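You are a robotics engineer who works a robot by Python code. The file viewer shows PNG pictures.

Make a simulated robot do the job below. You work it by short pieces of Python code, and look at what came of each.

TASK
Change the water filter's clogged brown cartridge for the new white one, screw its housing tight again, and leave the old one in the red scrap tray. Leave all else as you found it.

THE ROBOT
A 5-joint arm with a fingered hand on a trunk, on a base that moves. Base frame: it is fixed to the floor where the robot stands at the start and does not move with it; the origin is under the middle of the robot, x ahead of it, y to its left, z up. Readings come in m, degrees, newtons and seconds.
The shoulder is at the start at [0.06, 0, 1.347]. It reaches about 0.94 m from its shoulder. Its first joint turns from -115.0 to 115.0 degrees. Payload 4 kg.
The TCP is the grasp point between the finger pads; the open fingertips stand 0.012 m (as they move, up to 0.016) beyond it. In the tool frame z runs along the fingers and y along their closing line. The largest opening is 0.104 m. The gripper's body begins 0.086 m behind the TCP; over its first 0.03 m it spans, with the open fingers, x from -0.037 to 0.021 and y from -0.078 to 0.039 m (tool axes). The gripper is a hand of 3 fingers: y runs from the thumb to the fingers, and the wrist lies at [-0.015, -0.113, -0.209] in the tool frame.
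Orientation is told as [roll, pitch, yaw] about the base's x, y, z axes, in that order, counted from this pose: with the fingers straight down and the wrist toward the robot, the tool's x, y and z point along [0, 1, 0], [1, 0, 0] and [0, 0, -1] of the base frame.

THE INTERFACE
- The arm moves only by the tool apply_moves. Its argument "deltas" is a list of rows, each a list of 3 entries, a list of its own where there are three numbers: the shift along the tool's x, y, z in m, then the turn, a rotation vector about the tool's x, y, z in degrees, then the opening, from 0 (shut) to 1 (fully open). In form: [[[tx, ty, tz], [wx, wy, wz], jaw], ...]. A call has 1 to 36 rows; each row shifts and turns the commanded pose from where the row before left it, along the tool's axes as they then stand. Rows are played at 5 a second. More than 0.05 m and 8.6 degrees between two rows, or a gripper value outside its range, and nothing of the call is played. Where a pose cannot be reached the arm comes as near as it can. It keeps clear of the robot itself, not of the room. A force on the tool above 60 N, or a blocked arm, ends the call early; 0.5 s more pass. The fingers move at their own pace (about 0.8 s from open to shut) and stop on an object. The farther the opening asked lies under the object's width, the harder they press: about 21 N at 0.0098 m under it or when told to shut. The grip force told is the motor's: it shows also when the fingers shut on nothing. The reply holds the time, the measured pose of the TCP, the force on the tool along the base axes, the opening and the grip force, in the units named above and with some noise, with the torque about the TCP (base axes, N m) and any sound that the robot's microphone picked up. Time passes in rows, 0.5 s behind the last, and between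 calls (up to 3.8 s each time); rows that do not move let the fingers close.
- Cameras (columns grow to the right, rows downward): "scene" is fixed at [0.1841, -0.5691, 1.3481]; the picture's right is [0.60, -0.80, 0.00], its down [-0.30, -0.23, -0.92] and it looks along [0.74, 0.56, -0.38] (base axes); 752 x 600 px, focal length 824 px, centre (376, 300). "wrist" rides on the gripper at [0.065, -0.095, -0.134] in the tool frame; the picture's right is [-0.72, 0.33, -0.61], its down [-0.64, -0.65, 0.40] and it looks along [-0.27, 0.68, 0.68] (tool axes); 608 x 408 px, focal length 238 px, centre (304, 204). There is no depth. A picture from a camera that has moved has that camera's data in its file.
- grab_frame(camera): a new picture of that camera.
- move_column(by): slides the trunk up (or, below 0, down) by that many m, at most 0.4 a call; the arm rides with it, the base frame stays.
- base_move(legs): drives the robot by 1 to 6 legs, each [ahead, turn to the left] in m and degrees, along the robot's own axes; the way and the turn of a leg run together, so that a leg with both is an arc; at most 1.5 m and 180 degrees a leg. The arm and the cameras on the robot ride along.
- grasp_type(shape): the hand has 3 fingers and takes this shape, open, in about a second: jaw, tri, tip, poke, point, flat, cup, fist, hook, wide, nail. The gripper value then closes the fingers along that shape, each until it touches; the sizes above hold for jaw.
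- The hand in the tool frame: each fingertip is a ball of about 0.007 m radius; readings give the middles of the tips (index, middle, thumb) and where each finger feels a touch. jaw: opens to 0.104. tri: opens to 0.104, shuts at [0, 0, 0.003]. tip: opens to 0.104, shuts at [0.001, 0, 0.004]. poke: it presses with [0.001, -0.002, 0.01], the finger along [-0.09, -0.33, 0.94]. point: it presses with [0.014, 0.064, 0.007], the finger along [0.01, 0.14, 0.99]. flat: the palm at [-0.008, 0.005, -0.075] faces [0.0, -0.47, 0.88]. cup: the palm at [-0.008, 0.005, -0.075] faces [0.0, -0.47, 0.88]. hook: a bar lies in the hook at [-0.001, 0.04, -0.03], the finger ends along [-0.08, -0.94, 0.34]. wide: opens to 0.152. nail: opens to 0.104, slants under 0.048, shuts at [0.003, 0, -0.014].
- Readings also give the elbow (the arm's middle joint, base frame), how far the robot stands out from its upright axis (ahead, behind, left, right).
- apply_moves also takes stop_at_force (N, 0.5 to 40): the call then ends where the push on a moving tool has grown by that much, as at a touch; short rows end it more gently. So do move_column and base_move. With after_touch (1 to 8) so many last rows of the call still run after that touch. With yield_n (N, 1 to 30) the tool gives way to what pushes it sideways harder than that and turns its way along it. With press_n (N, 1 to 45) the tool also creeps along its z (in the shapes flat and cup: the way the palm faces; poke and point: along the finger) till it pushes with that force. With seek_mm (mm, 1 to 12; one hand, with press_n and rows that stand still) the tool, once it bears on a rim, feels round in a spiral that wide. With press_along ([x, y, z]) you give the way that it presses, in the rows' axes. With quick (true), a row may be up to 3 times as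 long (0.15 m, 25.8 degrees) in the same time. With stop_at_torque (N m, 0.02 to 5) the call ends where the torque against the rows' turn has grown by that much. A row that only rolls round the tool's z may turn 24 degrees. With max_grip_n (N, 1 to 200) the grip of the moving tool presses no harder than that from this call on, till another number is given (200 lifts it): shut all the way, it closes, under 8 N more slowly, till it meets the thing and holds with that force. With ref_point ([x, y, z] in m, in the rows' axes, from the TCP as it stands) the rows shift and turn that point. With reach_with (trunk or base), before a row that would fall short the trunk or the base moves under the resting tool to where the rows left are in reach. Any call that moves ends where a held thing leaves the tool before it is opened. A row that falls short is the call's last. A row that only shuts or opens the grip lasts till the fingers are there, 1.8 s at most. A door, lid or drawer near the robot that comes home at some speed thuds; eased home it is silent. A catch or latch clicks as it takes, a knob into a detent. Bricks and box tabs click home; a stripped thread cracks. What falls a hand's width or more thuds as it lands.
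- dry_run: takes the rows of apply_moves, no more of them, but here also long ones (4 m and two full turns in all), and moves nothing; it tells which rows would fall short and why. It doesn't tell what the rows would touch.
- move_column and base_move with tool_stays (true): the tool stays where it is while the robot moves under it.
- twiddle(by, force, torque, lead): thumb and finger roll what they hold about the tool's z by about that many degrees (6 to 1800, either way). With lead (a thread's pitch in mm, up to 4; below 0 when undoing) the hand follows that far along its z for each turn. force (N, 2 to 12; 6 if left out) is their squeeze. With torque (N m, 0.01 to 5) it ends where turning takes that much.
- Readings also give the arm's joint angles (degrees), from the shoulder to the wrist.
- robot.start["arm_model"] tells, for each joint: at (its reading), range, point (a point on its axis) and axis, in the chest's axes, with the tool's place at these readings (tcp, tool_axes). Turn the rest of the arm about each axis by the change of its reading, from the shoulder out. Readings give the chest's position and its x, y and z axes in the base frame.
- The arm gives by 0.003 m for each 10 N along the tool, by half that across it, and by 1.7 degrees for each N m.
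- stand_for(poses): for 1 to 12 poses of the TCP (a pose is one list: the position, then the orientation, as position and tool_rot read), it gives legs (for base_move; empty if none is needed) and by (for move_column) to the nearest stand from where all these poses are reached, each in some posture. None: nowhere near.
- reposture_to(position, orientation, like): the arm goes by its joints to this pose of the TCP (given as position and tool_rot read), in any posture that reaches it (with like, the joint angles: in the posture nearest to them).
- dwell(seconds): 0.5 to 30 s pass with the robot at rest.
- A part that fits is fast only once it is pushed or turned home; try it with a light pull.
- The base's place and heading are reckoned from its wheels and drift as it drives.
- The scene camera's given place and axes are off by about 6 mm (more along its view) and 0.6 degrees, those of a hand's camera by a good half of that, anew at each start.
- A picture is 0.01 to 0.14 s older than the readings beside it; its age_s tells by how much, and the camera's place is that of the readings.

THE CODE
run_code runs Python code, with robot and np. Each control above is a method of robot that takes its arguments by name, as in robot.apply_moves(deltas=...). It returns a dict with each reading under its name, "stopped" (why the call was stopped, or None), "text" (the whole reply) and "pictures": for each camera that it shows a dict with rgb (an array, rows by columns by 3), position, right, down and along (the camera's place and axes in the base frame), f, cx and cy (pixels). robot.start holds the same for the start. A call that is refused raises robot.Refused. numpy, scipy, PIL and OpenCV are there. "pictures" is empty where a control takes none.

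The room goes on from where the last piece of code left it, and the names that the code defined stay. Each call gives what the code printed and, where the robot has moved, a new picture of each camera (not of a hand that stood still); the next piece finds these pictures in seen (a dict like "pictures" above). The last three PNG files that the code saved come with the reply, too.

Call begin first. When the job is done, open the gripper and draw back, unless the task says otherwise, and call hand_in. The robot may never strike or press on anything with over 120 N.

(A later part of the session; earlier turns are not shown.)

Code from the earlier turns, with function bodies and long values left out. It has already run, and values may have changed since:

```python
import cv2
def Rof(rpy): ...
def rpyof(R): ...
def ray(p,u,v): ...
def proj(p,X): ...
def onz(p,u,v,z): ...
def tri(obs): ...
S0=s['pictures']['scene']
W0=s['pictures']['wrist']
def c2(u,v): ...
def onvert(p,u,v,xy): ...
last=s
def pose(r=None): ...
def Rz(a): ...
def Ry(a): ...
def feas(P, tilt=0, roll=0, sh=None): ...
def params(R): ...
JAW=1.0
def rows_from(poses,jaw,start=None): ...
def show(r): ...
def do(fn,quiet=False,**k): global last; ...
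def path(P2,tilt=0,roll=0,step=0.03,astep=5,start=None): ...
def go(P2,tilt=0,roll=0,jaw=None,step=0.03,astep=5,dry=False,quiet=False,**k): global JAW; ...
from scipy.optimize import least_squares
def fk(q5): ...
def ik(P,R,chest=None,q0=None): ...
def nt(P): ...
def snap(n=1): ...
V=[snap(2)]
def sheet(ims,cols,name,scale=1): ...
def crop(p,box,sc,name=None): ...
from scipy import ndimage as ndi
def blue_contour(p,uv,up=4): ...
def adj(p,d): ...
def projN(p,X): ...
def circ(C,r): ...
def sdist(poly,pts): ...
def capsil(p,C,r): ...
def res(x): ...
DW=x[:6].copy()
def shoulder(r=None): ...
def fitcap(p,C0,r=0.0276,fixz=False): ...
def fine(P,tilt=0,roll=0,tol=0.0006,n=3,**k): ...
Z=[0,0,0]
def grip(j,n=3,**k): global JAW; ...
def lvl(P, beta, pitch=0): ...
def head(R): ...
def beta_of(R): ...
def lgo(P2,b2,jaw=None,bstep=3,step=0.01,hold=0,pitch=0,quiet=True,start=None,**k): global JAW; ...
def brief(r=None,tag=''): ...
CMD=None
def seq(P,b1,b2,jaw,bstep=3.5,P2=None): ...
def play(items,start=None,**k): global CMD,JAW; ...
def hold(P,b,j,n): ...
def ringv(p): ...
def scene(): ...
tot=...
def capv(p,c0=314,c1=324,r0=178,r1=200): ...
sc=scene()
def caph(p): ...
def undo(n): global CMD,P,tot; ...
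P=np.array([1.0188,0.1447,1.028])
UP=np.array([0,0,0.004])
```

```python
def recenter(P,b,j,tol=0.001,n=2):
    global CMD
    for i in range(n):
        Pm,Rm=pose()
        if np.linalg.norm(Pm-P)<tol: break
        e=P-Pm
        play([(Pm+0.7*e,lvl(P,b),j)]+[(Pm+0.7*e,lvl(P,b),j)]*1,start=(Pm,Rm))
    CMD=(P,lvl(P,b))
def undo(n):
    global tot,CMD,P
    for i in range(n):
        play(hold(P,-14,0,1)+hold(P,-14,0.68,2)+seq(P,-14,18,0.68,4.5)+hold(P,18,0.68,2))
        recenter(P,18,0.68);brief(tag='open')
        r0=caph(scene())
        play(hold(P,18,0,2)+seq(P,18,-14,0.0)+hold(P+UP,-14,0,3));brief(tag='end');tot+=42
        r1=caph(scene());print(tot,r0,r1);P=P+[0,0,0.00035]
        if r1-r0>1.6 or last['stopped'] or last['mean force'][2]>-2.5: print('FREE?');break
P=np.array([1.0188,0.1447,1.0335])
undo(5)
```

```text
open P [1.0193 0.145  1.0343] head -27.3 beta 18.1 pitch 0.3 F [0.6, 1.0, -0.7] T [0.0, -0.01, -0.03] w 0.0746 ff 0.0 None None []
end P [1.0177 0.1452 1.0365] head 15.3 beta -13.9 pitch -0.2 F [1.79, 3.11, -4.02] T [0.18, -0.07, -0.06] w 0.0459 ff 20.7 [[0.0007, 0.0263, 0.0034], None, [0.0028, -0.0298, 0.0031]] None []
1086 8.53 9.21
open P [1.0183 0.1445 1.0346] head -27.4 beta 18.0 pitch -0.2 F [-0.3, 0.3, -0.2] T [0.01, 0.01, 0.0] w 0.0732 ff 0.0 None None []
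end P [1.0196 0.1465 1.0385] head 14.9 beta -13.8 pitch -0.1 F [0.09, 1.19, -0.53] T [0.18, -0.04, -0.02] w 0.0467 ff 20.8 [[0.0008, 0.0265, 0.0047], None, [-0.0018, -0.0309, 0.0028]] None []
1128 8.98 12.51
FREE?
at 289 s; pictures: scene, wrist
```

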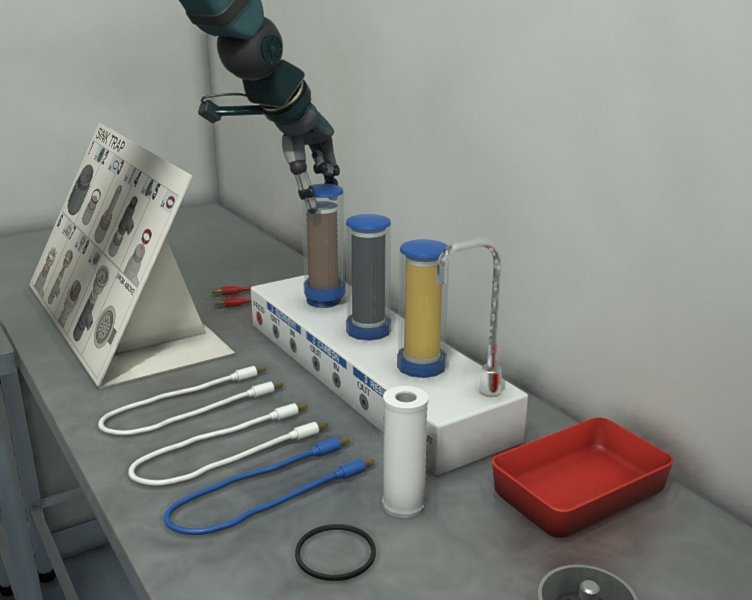

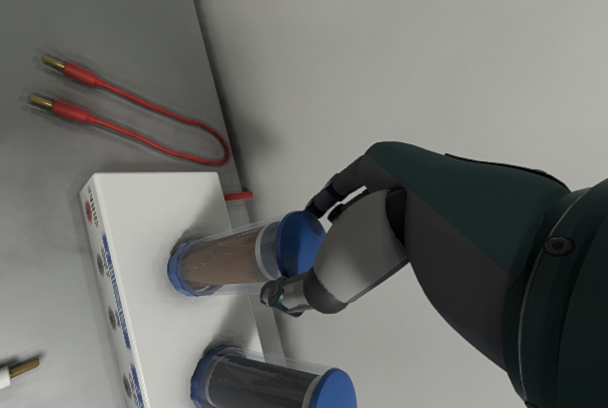

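```python
Pd=P-[0,0,0.0003]
play(hold(Pd,-14,0,3));brief();print(caph(scene()))
play(hold(Pd,-14,0.68,3)+seq(Pd,-14,0,0.68,3.5)+hold(Pd,0,0.68,2));brief()
P=np.array([1.0182,0.1448,1.033])
recenter(P,0,0.68,tol=0.0006,n=3);brief()
v=snap(2);print(caph(v['s']))
sheet([crop(v['s'],(270,160,390,320),5),crop(v['w'],(180,180,340,340),5)[:,:600]],2,'a.png')
```

```text
P [1.0203 0.1459 1.0352] head 14.9 beta -13.7 pitch -0.2 F [0.25, 0.71, -1.08] T [0.11, -0.01, 0.02] w 0.0467 ff 20.7 [[0.0006, 0.0253, 0.0044], None, [-0.001, -0.0313, 0.0025]] None []
9.53
 P [1.0188 0.144  1.0353] head -3.8 beta 0.0 pitch -0.1 F [-0.13, -0.1, 0.14] T [0.0, 0.03, 0.0] w 0.0742 ff 0.1 None None []
 P [1.0181 0.1457 1.0339] head -3.9 beta 0.1 pitch 0.0 F [-0.1, 0.4, -0.1] T [-0.01, -0.02, 0.01] w 0.0742 ff 0.0 None None []
9.4
at 295 s; pictures: scene, wrist, a.png
```

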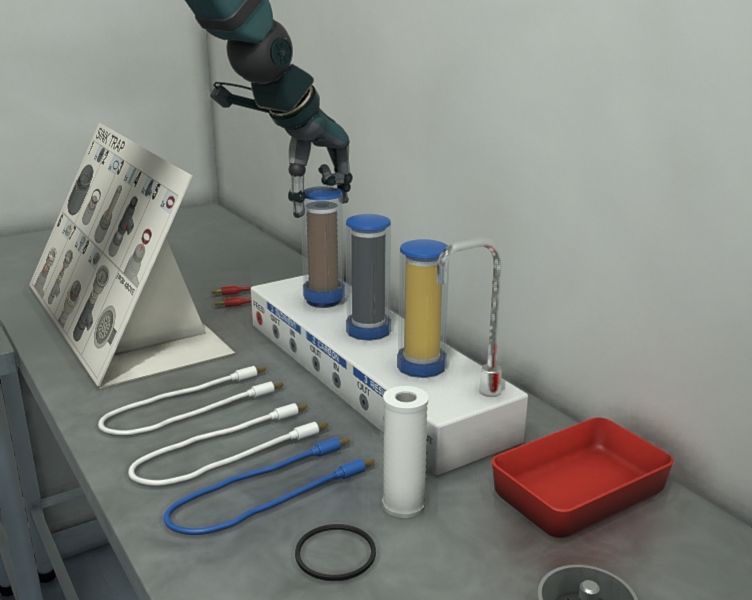

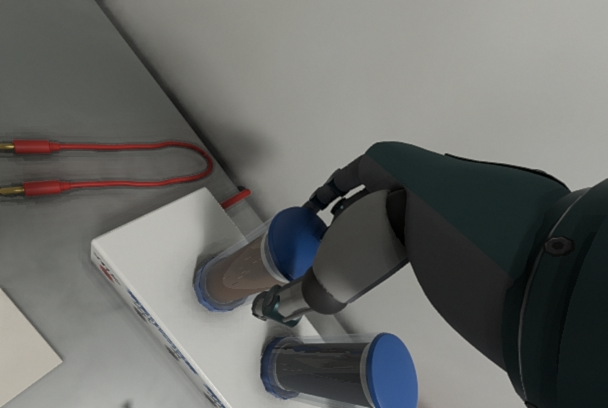

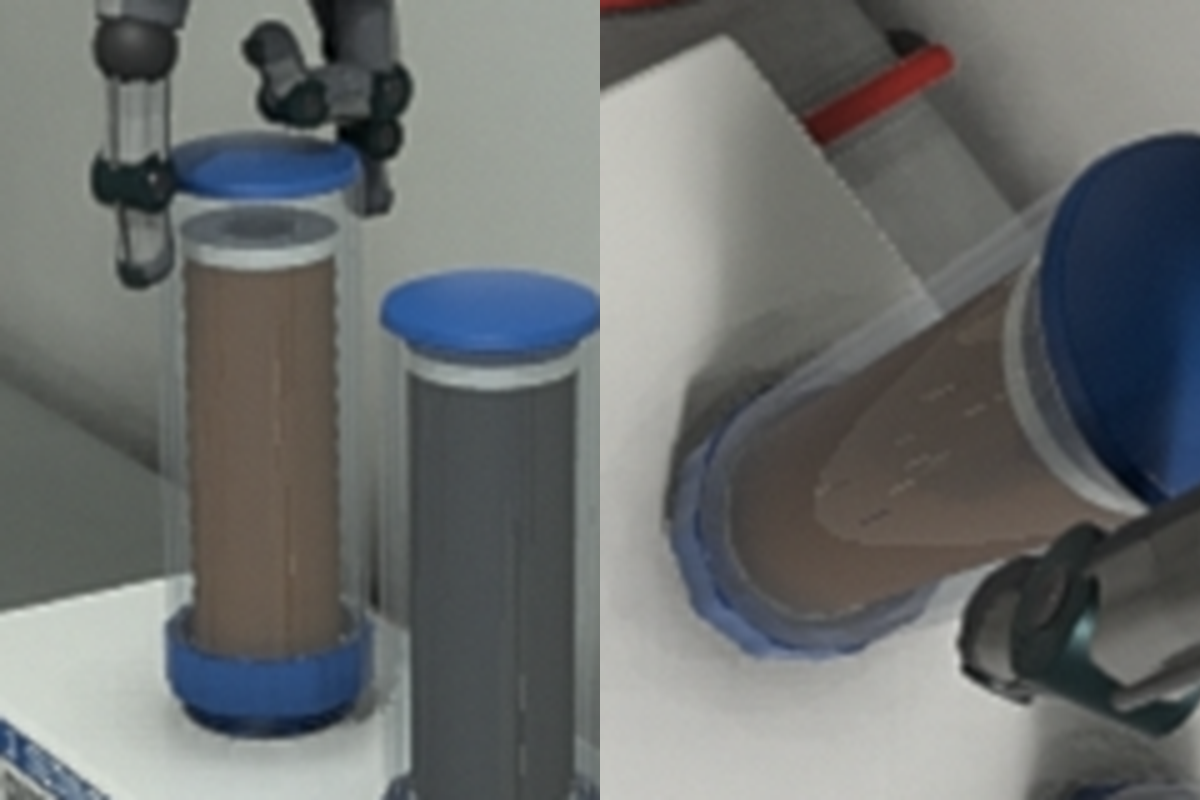

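```python
P=np.array([1.0182,0.1448,1.033])
play(hold(P,0,0.0,2),max_grip_n=6);brief()
play(hold(P,0,0.0,3),max_grip_n=16);brief()
vH0=snap(2);print(vH0['P'],caph(vH0['s']))
def vline(P1,P2,j,step=0.005,b=0):
    n=int(max(1,np.ceil(np.linalg.norm(np.array(P2)-P1)/step)))
    return [(P1+(np.array(P2)-P1)*i/n,lvl(P1+(np.array(P2)-P1)*i/n,b),j) for i in range(1,n+1)]
P2=P+[0,0,0.025]
play(vline(P,P2,0,0.003)+hold(P2,0,0,2),stop_at_force=5);brief()
v=snap(2)
sheet([crop(vH0['s'],(270,140,390,320),4),crop(v['s'],(270,140,390,320),4),crop(v['w'],(180,180,300,360),4)],3,'a.png')
```

```text
P [1.018  0.1461 1.0315] head -3.9 beta 0.1 pitch 0.0 F [-0.18, 0.03, -0.11] T [0.0, 0.02, -0.02] w 0.0511 ff 6.0 [[0.0002, 0.0272, 0.0044], None, [0.0011, -0.0294, 0.0028]] None []
 P [1.0181 0.1461 1.0314] head -3.9 beta 0.1 pitch 0.0 F [-0.41, 0.43, -0.03] T [-0.01, -0.03, 0.02] w 0.0493 ff 15.7 [[0.0006, 0.027, 0.0039], None, [0.001, -0.0295, 0.0029]] None []
[1.0181 0.1462 1.0314] 9.35
 P [1.0184 0.1421 1.0586] head -3.9 beta -0.1 pitch -0.1 F [0.06, 0.42, -1.09] T [0.01, -0.01, 0.02] w 0.0493 ff 16.4 [[-0.0007, 0.0268, 0.0041], None, [0.0014, -0.0301, 0.0034]] None []
at 302 s; pictures: scene, wrist, a.png
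```

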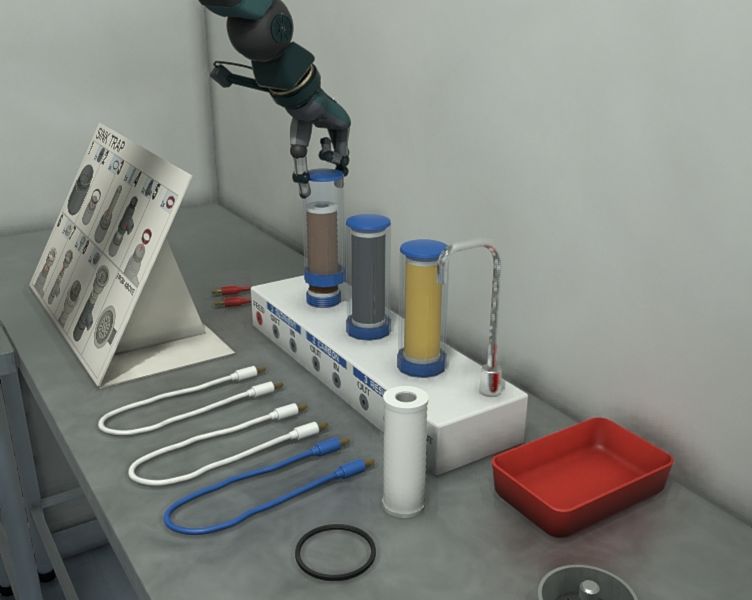

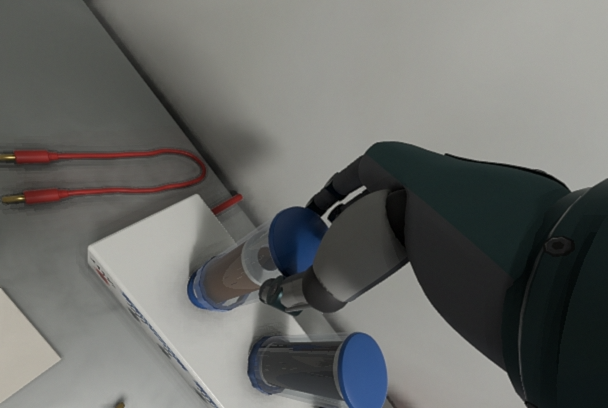

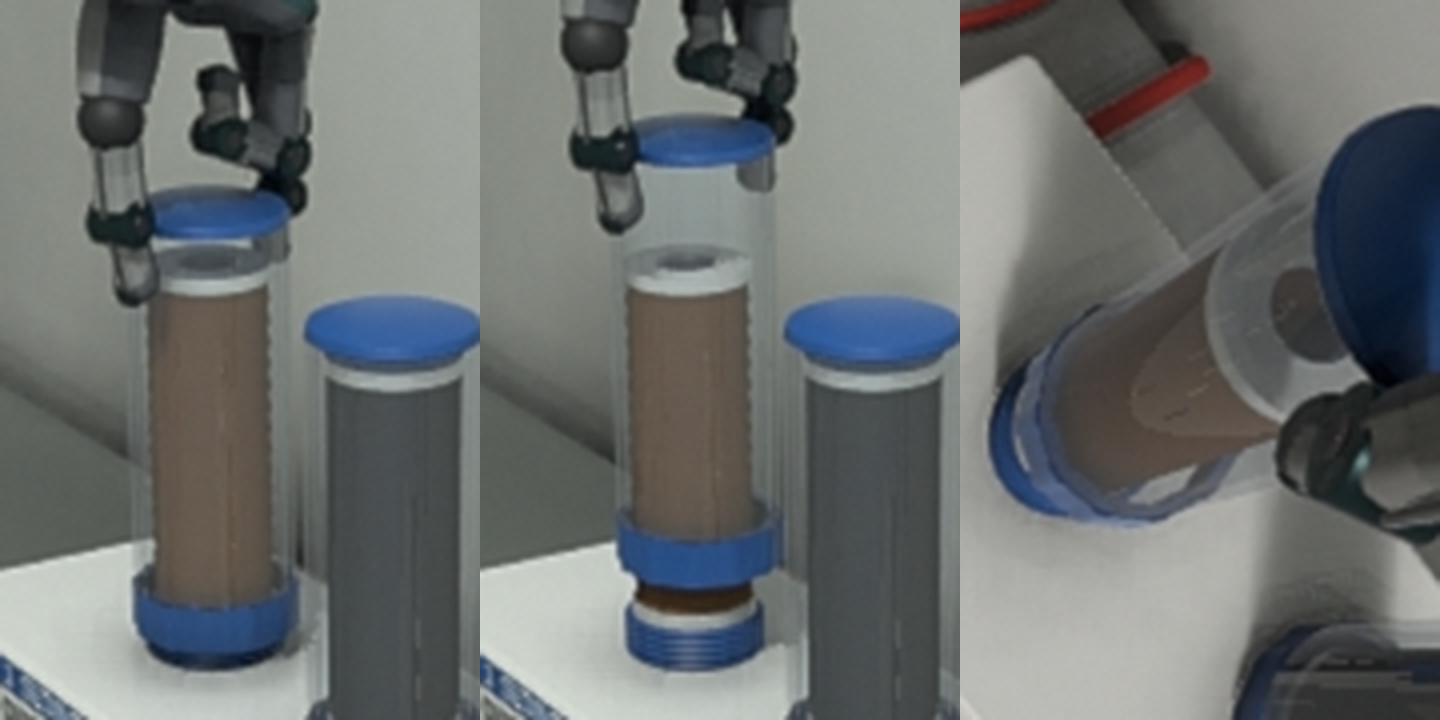

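```python
AX=np.array([1.0181,0.1452])
def vmove(z,xy=None,j=None,step=0.004,gain=0.6,**k):
    # vertical move with a partial sideways correction made at its beginning
    j=JAW if j is None else j
    xy=AX if xy is None else np.array(xy)
    Pm,Rm=pose();Q=Pm.copy();Q[:2]+=gain*(xy-Pm[:2]);Q2=Q.copy();Q2[2]=z
    r=play([(Q,lvl(Q,0),j)]+vline(Q,Q2,j,step)[:33]+hold(Q2,0,j,2),start=(Pm,Rm),**k);brief();return r
for z in (1.065,1.085,1.11,1.135):
    r=vmove(z,stop_at_force=4)
    if r['stopped']:break
v=snap(1)
sheet([crop(v['s'],(270,100,390,320),4),crop(v['w'],(160,160,340,380),4)[:,:480]],2,'a.png')
```

```text
P [1.0175 0.1435 1.0648] head -3.9 beta -0.1 pitch -0.1 F [0.02, 0.21, -1.18] T [-0.02, 0.01, 0.01] w 0.0493 ff 15.7 [[-0.0003, 0.0272, 0.0035], None, [0.0007, -0.0305, 0.0026]] None []
 P [1.0182 0.1435 1.085 ] head -3.5 beta -0.2 pitch 0.0 F [0.0, -0.1, -1.29] T [0.0, 0.03, 0.03] w 0.0493 ff 15.7 [[0.0, 0.0266, 0.0041], None, [0.0011, -0.0298, 0.0027]] None []
 P [1.0175 0.1464 1.1097] head -3.4 beta -0.2 pitch 0.1 F [-0.48, -0.17, -1.01] T [0.0, 0.01, -0.01] w 0.0493 ff 16.5 [[-0.0005, 0.0264, 0.0036], None, [0.0001, -0.0302, 0.0025]] None []
 P [1.0186 0.1445 1.1336] head -4.1 beta 0.2 pitch -0.3 F [-0.35, 0.19, -1.38] T [-0.01, 0.0, 0.0] w 0.0491 ff 16.3 [[0.0009, 0.0271, 0.0039], None, [0.0007, -0.0304, 0.0034]] None []
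at 311 s; pictures: scene, wrist, a.png
```

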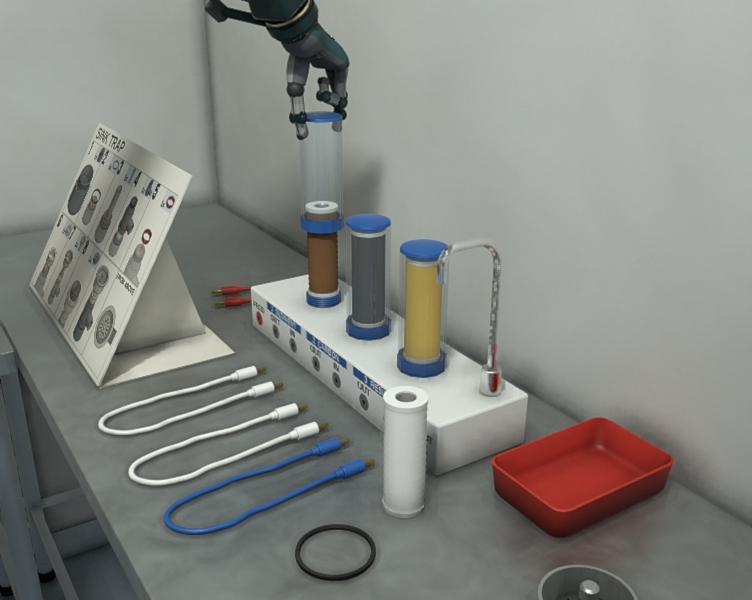

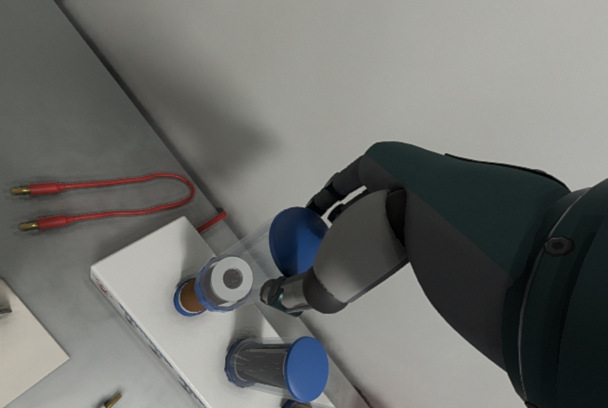

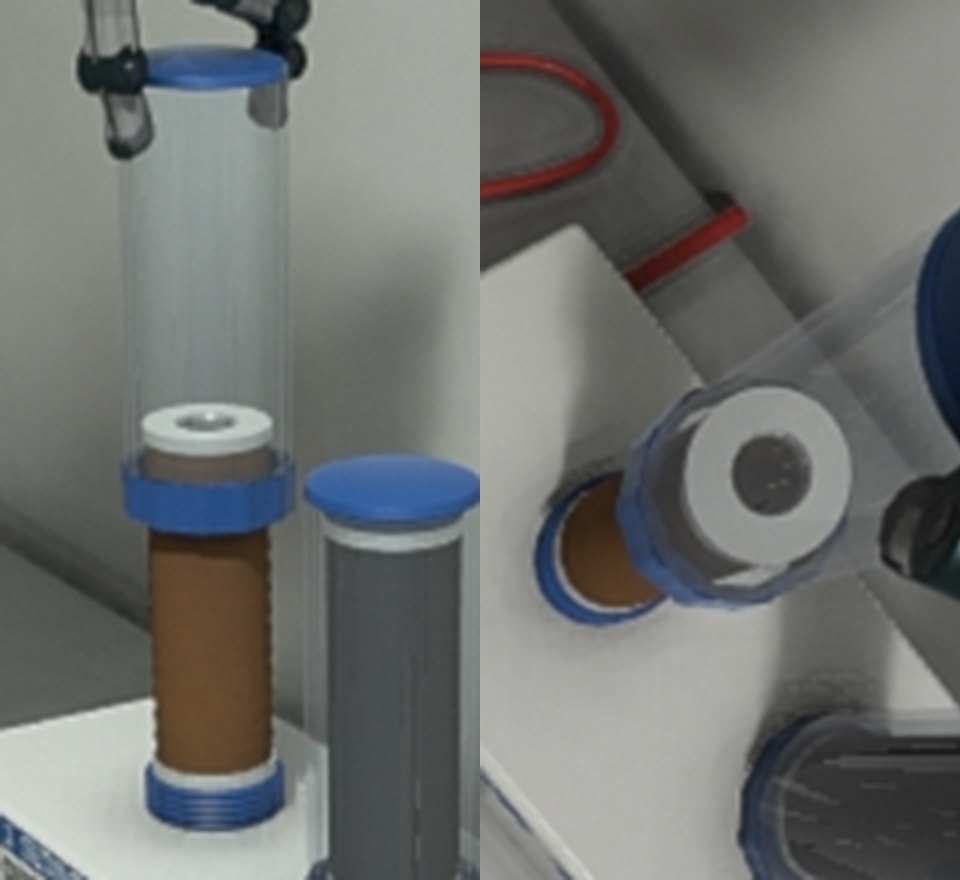

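```python
for z in (1.165,1.225):
    r=vmove(z,stop_at_force=4)
vHtop=snap(2)
print('red ring',onz(W0,219,242,0.828),'strainer',onz(W0,239,208,0.835),'flange',onz(W0,280,250,0.83),'nut',onz(W0,286,212,0.83))
w8=adj(V[8]['w'],DW);w9=adj(V[9]['w'],DW);w0=adj(V[0]['w'],DW)
print('white top',tri([(w8,396.5,348.5),(w9,321,372),(w0,292.5,343.5)]))
print('strainer',onz(w9,364,388,0.84),onz(w8,443,333,0.84))
for Q in ([0.66,-0.27,0.965],[0.66,-0.27,1.22],[0.77,-0.165,0.93],[0.9,-0.3,0.95]): print(Q,ik(Q,lvl(np.array(Q),0)))
```

```text
P [1.0179 0.1446 1.1663] head -3.8 beta 0.0 pitch 0.2 F [-0.12, -0.13, -1.05] T [-0.01, 0.01, -0.02] w 0.0485 ff 15.9 [[-0.0001, 0.0256, 0.0042], None, [0.0009, -0.0299, 0.0028]] None []
 P [1.0179 0.1475 1.2246] head -3.7 beta 0.1 pitch 0.2 F [-0.08, 0.19, -0.78] T [0.0, 0.0, -0.02] w 0.0485 ff 16.3 [[0.0002, 0.0259, 0.0036], None, [0.0008, -0.0301, 0.0033]] None []
red ring [ 0.601  -0.3003  0.828 ] strainer [ 0.7174 -0.3742  0.835 ] flange [ 0.6145 -0.4633  0.83  ] nut [ 0.7938 -0.5825  0.83  ]
white top (array([ 0.7709, -0.1729,  0.9412]), [array([ 0.4, -0.1]), array([0.4, 0.3]), array([-0.9, -0.1])])
strainer [ 0.7335 -0.3796  0.84  ] [ 0.7343 -0.3833  0.84  ]
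[0.66, -0.27, 0.965] (array([ 36.8,  75.9,  92.2, -25. ,   0.1]), 0.0001)
[0.66, -0.27, 1.22] (array([ 36.8,  37.1, 112.1,  -6.2,   0.1]), 0.0001)
[0.77, -0.165, 0.93] (array([ 21.3,  81.9,  85.9, -24.7,   0.1]), 0.0001)
[0.9, -0.3, 0.95] (array([ 23.2, 109.8,  12.3,  19.5,   0.1]), 0.0089)
at 318 s; pictures: scene, wrist
```

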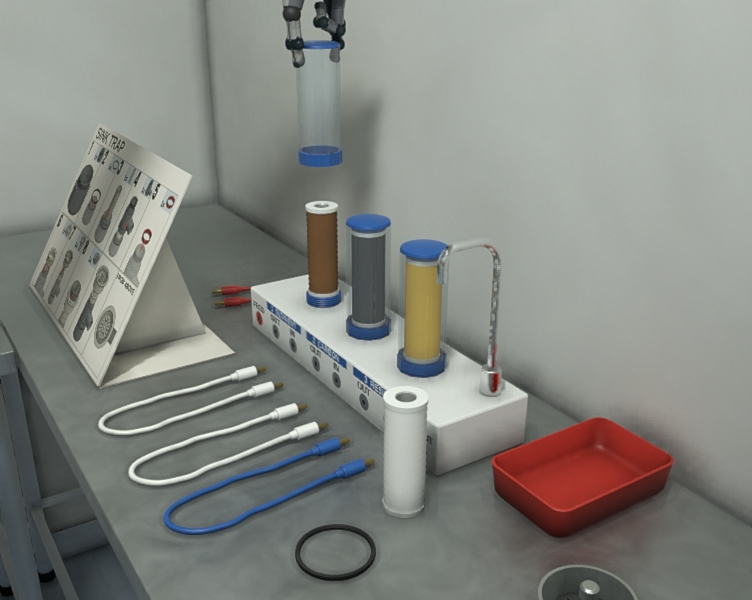

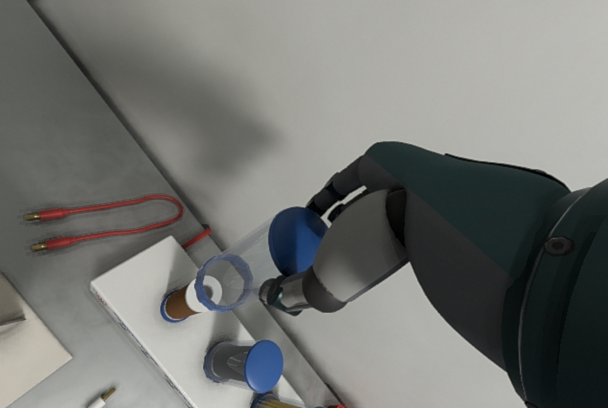

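```python
def travel(P2,step=0.025,j=None,**k):
    j=JAW if j is None else j
    Pm,Rm=pose();P2=np.array(P2,float)
    D=np.linalg.norm(P2-Pm);n=int(min(34,max(2,np.ceil(1.5*D/step))))
    f=np.arange(1,n+1)/n;f=3*f**2-2*f**3
    it=[(Pm+(P2-Pm)*a,lvl(Pm+(P2-Pm)*a,0),j) for a in f]
    r=play(it+hold(P2,0,j,2),start=(Pm,Rm),**k);brief();return r
HS=np.array([0.685,-0.27])
travel([HS[0],HS[1],1.22],step=0.03)
travel([HS[0],HS[1],1.0])
v=snap(1)
```

```text
P [ 0.6866 -0.274   1.2195] head -51.9 beta -0.2 pitch -0.1 F [0.31, 0.05, -1.09] T [0.01, 0.03, -0.03] w 0.0485 ff 16.0 [[-0.0007, 0.0277, 0.0042], None, [0.0007, -0.0297, 0.0034]] None []
 P [ 0.6854 -0.2696  0.9999] head -51.8 beta -0.1 pitch 0.2 F [0.13, -0.47, -0.99] T [-0.02, -0.02, 0.0] w 0.0481 ff 16.5 [[-0.0004, 0.0264, 0.0043], None, [0.0012, -0.0296, 0.0036]] None []
at 328 s; pictures: scene, wrist
```

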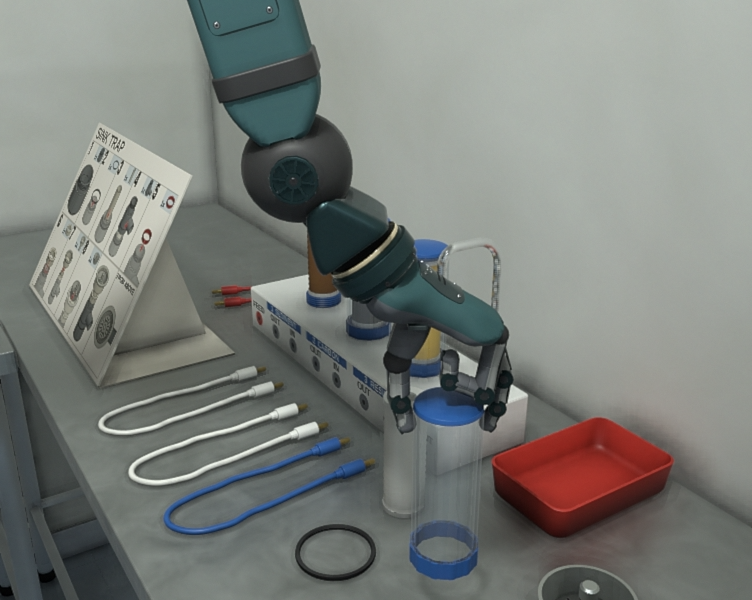

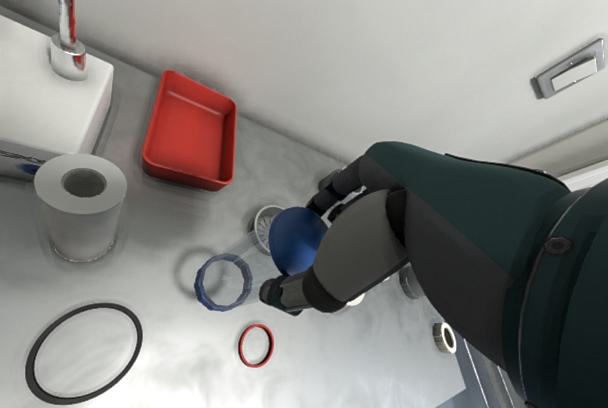

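```python
vA=v
vmove(0.972,xy=HS,gain=0,stop_at_force=3)
vmove(0.948,xy=HS,gain=0,step=0.001,stop_at_force=2.5)
r=do('dwell',quiet=True,seconds=1);brief()
```

```text
P [ 0.6843 -0.2695  0.9697] head -51.8 beta -0.1 pitch 0.2 F [0.42, -0.42, -1.35] T [0.03, 0.02, -0.01] w 0.0481 ff 16.2 [[0.0004, 0.0262, 0.0036], None, [0.0009, -0.0299, 0.0037]] None []
 P [ 0.6846 -0.2702  0.9576] head -52.0 beta 0.1 pitch -0.4 F [0.3, 1.3, 0.2] T [0.01, 0.01, -0.01] w 0.0488 ff 16.4 [[-0.0002, 0.0263, 0.0041], None, [0.0007, -0.0309, 0.0023]] stopped in row 19: the force on the tool changed by as much as was asked; the commanded pose now lies on the row's line, as far along as the tool got []
 P [ 0.6832 -0.2697  0.9578] head -52.0 beta 0.1 pitch -0.3 F [0.43, 0.01, 0.65] T [-0.02, -0.04, 0.06] w 0.0488 ff 16.0 [[0.0004, 0.0257, 0.0048], None, [0.0011, -0.0302, 0.0029]] None []
at 335 s; pictures: scene, wrist
```

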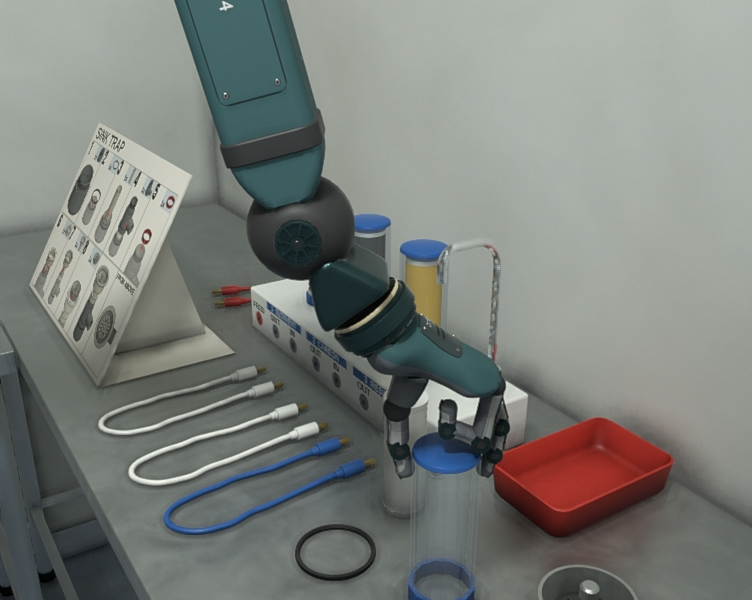

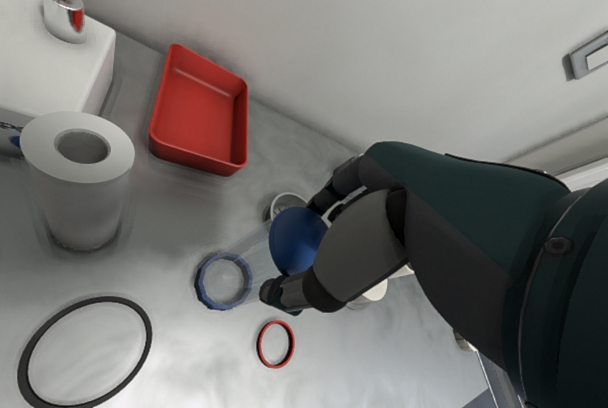

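```python
vB=snap(1);PH=vB['P'].copy()
do('apply_moves',quiet=True,deltas=[[Z,Z,j] for j in (0.42,0.47,0.51,0.55,0.6,0.65,0.72,0.72)]);JAW=0.72;brief()
vC=snap(1)
vmove(1.02,xy=PH[:2],gain=0,step=0.01)
vD=snap(2)
travel([0.72,-0.2,1.16])
vE=snap(2)
sheet([vC['w']['rgb'],vD['w']['rgb']],2,'a.png')
```

```text
P [ 0.6831 -0.2697  0.9577] head -52.0 beta 0.1 pitch -0.4 F [0.08, 0.11, 0.1] T [0.0, 0.01, -0.01] w 0.0757 ff 0.1 None None []
 P [ 0.685  -0.2696  1.02  ] head -52.1 beta 0.1 pitch 0.2 F [-0.81, -0.25, -0.02] T [0.0, 0.01, -0.02] w 0.0757 ff 0.1 None None []
 P [ 0.7185 -0.1991  1.1568] head -44.6 beta 0.1 pitch 0.0 F [-0.19, -0.29, -0.19] T [0.0, 0.02, -0.02] w 0.0757 ff 0.1 None None []
at 345 s; pictures: scene, wrist, a.png
```

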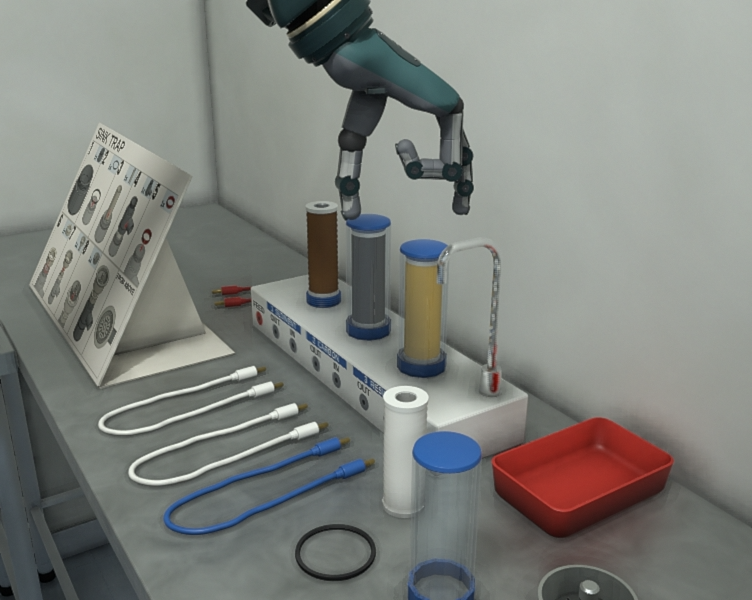

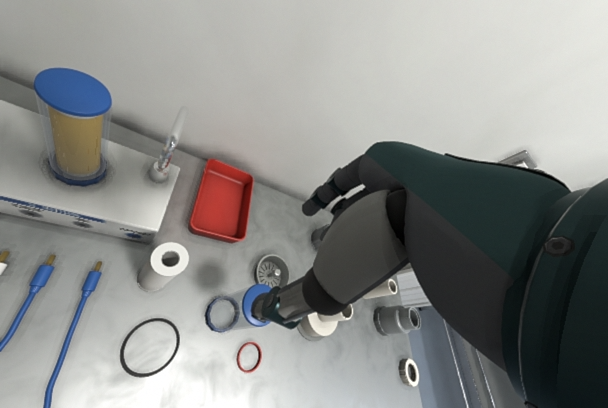

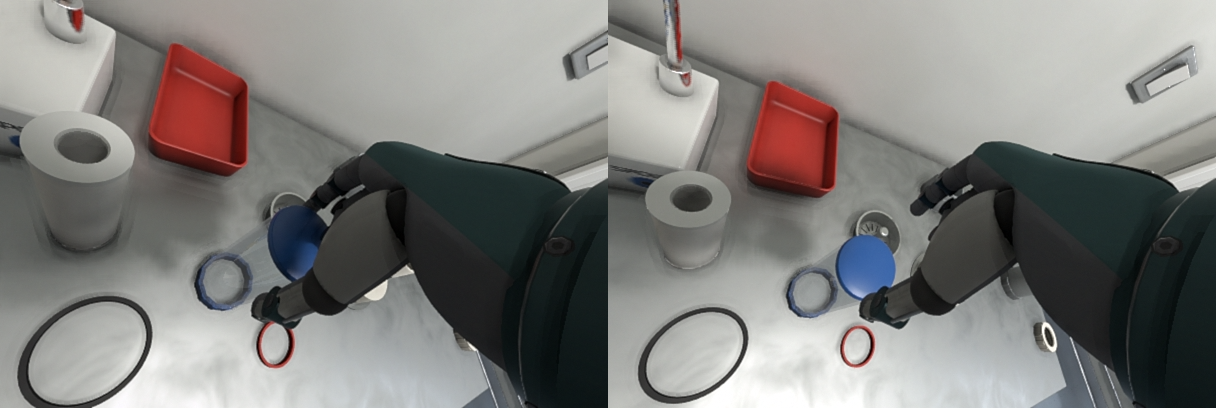

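```python
travel([0.97,0.06,1.16],step=0.04)
vF=snap(2)
travel([AX[0],AX[1],1.08],step=0.03)
vG=snap(2)
def edgepts(p,C,r,w=0.003,n=48,sign=0):
    g=cv2.GaussianBlur(p['rgb'].astype(np.float32),(0,0),0.6).mean(2)
    out=[];rs=np.linspace(r-w,r+w,41)
    for a in np.linspace(0,2*np.pi,n,endpoint=False):
        uv=projN(p,np.array(C)+rs[:,None]*np.array([np.cos(a),np.sin(a),0]))
        if uv.min()<1 or uv[:,0].max()>g.shape[1]-2 or uv[:,1].max()>g.shape[0]-2: continue
        pr=ndi.map_coordinates(g,[uv[:,1]-.5,uv[:,0]-.5],order=3)
        d=np.gradient(pr);d=abs(d) if sign==0 else sign*d
        i=d.argmax()
        if 2<i<38 and np.ptp(pr)>15: out.append(uv[i])
    return np.array(out)
def fittop(ps,C0,radii=(0.0102,0.022),ws=(0.004,0.002,0.0015),fixz=False):
    C=np.array(C0,float);rr=np.array(radii)
    for w in ws:
        E=[(p,k,edgepts(p,C,rr[k],w,sign=(1 if k==0 else 0))) for p in ps for k in range(len(rr))]
        def f(x):
            return np.concatenate([sdist(projN(p,circ(x[:3],x[3+k])),e) for p,k,e in E if len(e)]+[(x[3:]-radii)/0.0005,[(x[2]-C0[2])/(0.00003 if fixz else 0.01)]])
        o=least_squares(f,np.r_[C,rr],loss='cauchy',f_scale=0.4,x_scale=0.001);C=o.x[:3];rr=o.x[3:]
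    return C,rr,np.median(abs(f(o.x)))
WC=fittop([adj(v['w'],DW) for v in (vA,vC,vD,vE)],[0.7709,-0.1729,0.9412]);print(WC)
BC=fittop([adj(v['w'],DW) for v in (vF,vG)],[1.018,0.145,1.017]);print(BC)
def overlay(p,circles,box,sc):
    im=np.ascontiguousarray(crop(p,box,sc))
    for C,r,col in circles:
        uv=(projN(p,circ(C,r))-box[:2])*sc
        cv2.polylines(im,[np.round(uv*16-8).astype(np.int32)],True,col,1,cv2.LINE_AA,4)
    return im
def around(p,C,h=50):
    u,v=np.round(proj(p,C)).astype(int);return (u-h,v-h,u+h,v+h)
ims=[]
for v,F in ((vC,WC),(vE,WC),(vF,BC),(vG,BC)):
    p=adj(v['w'],DW);ims.append(overlay(p,[(F[0],r,(255,0,0)) for r in F[1]],around(p,F[0],65),4))
sheet(ims,2,'a.png')
```

```text
P [0.9701 0.0602 1.1615] head -11.4 beta 0.0 pitch -0.1 F [-0.15, -0.3, 0.11] T [-0.02, 0.01, -0.03] w 0.0757 ff 0.1 None None []
 P [1.0187 0.1438 1.0786] head -3.8 beta 0.0 pitch -0.1 F [0.76, 0.26, 0.01] T [0.01, 0.01, -0.03] w 0.0757 ff 0.1 None None []
(array([ 0.7712, -0.1683,  0.9459]), array([0.0107, 0.0219]), np.float64(0.27174781233868583))
(array([1.0186, 0.145 , 1.0227]), array([0.0102, 0.0228]), np.float64(0.2959062749023469))
at 352 s; pictures: scene, wrist, a.png
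```

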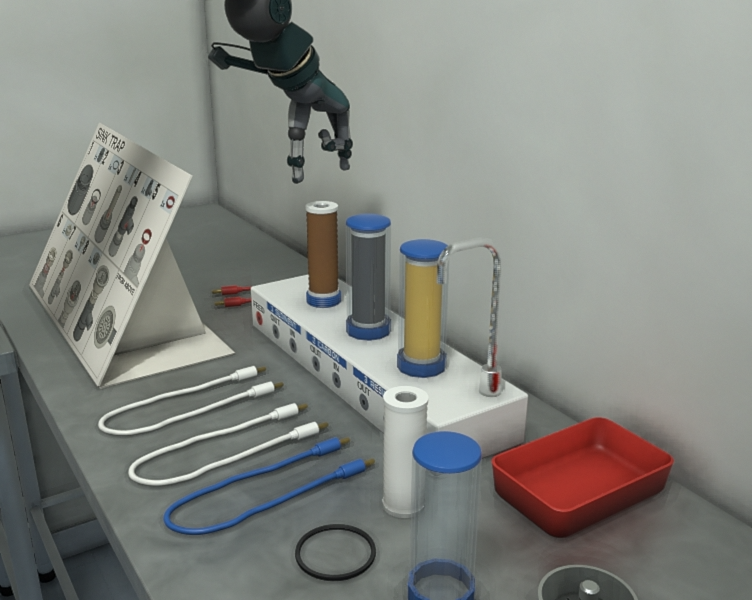

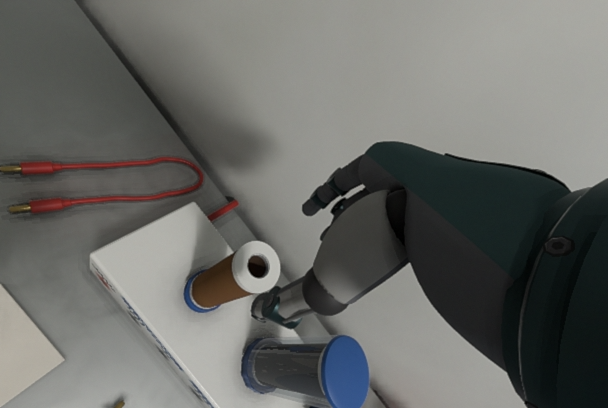

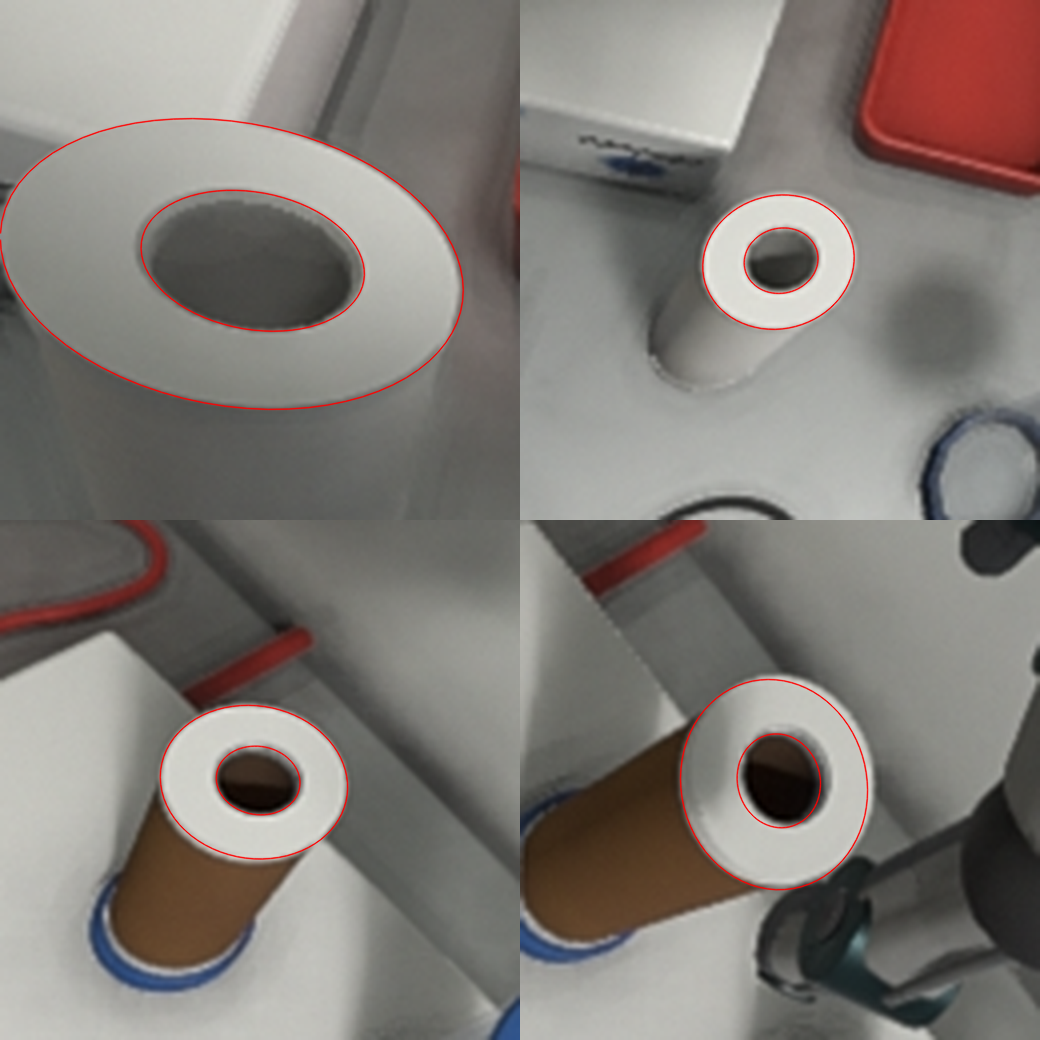

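```python
AX=np.array([1.0183,0.1450])
vmove(1.04,step=0.01)
vmove(1.010,step=0.004,stop_at_force=3)
P=np.r_[AX,1.010]
recenter(P,0,JAW,tol=0.0008,n=3);brief()
play(hold(P,0,0.56,2));play(hold(P,0,0.0,2),max_grip_n=4);brief()
play(hold(P,0,0.0,3),max_grip_n=12);brief()
vBr=snap(2);print(vBr['P'])
sheet([crop(vBr['s'],(270,140,390,320),4),crop(vBr['w'],(180,180,340,360),4)[:,:480]],2,'a.png')
```

```text
P [1.0169 0.1462 1.0427] head -3.4 beta -0.1 pitch 0.1 F [0.25, -0.26, -0.24] T [0.01, 0.03, -0.02] w 0.0757 ff 0.1 None None []
 P [1.018  0.1447 1.0113] head -3.6 beta -0.2 pitch 0.1 F [0.05, 0.02, 0.24] T [-0.02, -0.03, 0.03] w 0.0757 ff 0.0 None None []
 P [1.0173 0.1449 1.0108] head -3.8 beta 0.1 pitch -0.1 F [0.2, -0.1, -0.2] T [0.02, 0.0, -0.01] w 0.0757 ff 0.0 None None []
 P [1.0173 0.1451 1.0107] head -3.8 beta 0.1 pitch -0.1 F [0.11, -0.05, 0.16] T [0.02, -0.02, 0.02] w 0.0347 ff 3.8 [[0.0003, 0.0188, 0.0036], None, [0.0007, -0.0222, 0.0029]] None []
 P [1.0173 0.145  1.0106] head -3.8 beta 0.1 pitch -0.1 F [0.23, 0.06, -0.15] T [0.03, 0.0, 0.03] w 0.0336 ff 12.7 [[-0.0001, 0.0199, 0.0037], None, [0.0007, -0.0227, 0.0027]] None []
[1.0173 0.145  1.0106]
at 363 s; pictures: scene, wrist, a.png
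```

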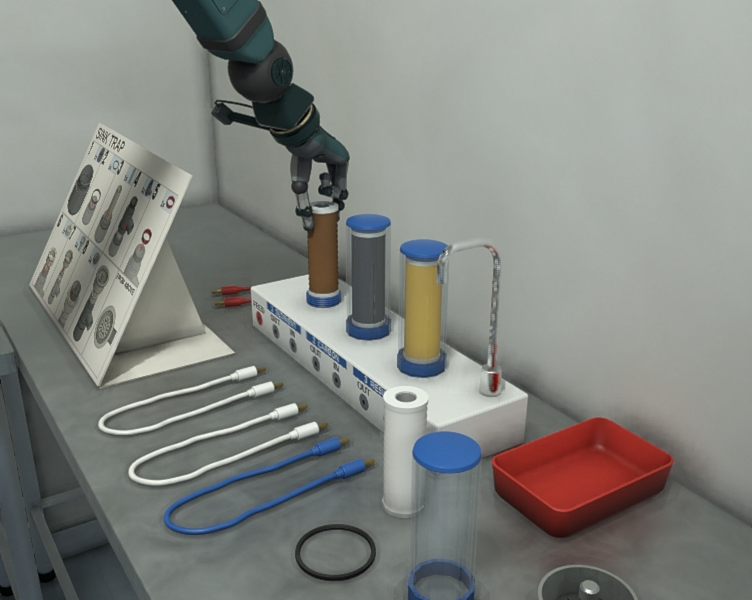

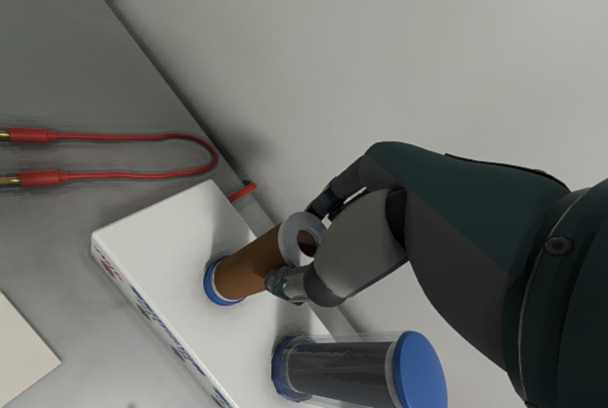

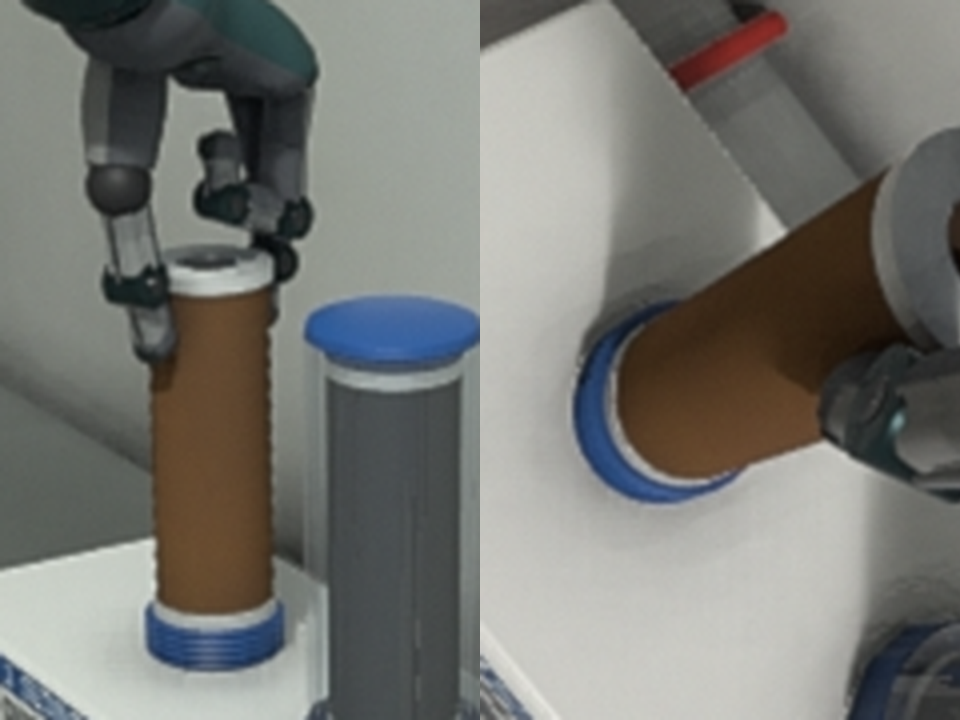

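```python
vv=[]
for z in (1.022,1.04):
    r=vmove(z,gain=0,step=0.002,stop_at_force=4);vv.append(snap(1))
    if r['stopped']:break
sheet([crop(v['s'],(280,230,370,320),7) for v in vv]+[crop(v['w'],(170,230,260,320),7) for v in vv],2,'a.png')
```

```text
P [1.0171 0.1457 1.0215] head -3.4 beta -0.2 pitch 0.4 F [-0.15, 0.03, -0.88] T [0.05, 0.0, 0.02] w 0.0337 ff 11.8 [[0.0003, 0.02, 0.004], None, [-0.0003, -0.0221, 0.003]] None []
 P [1.0188 0.1458 1.0404] head -3.9 beta 0.1 pitch -0.1 F [-0.27, -0.17, -0.83] T [-0.02, -0.01, 0.02] w 0.0339 ff 11.8 [[-0.0005, 0.0196, 0.0035], None, [-0.0009, -0.0225, 0.0037]] None []
at 369 s; pictures: scene, wrist, a.png
```

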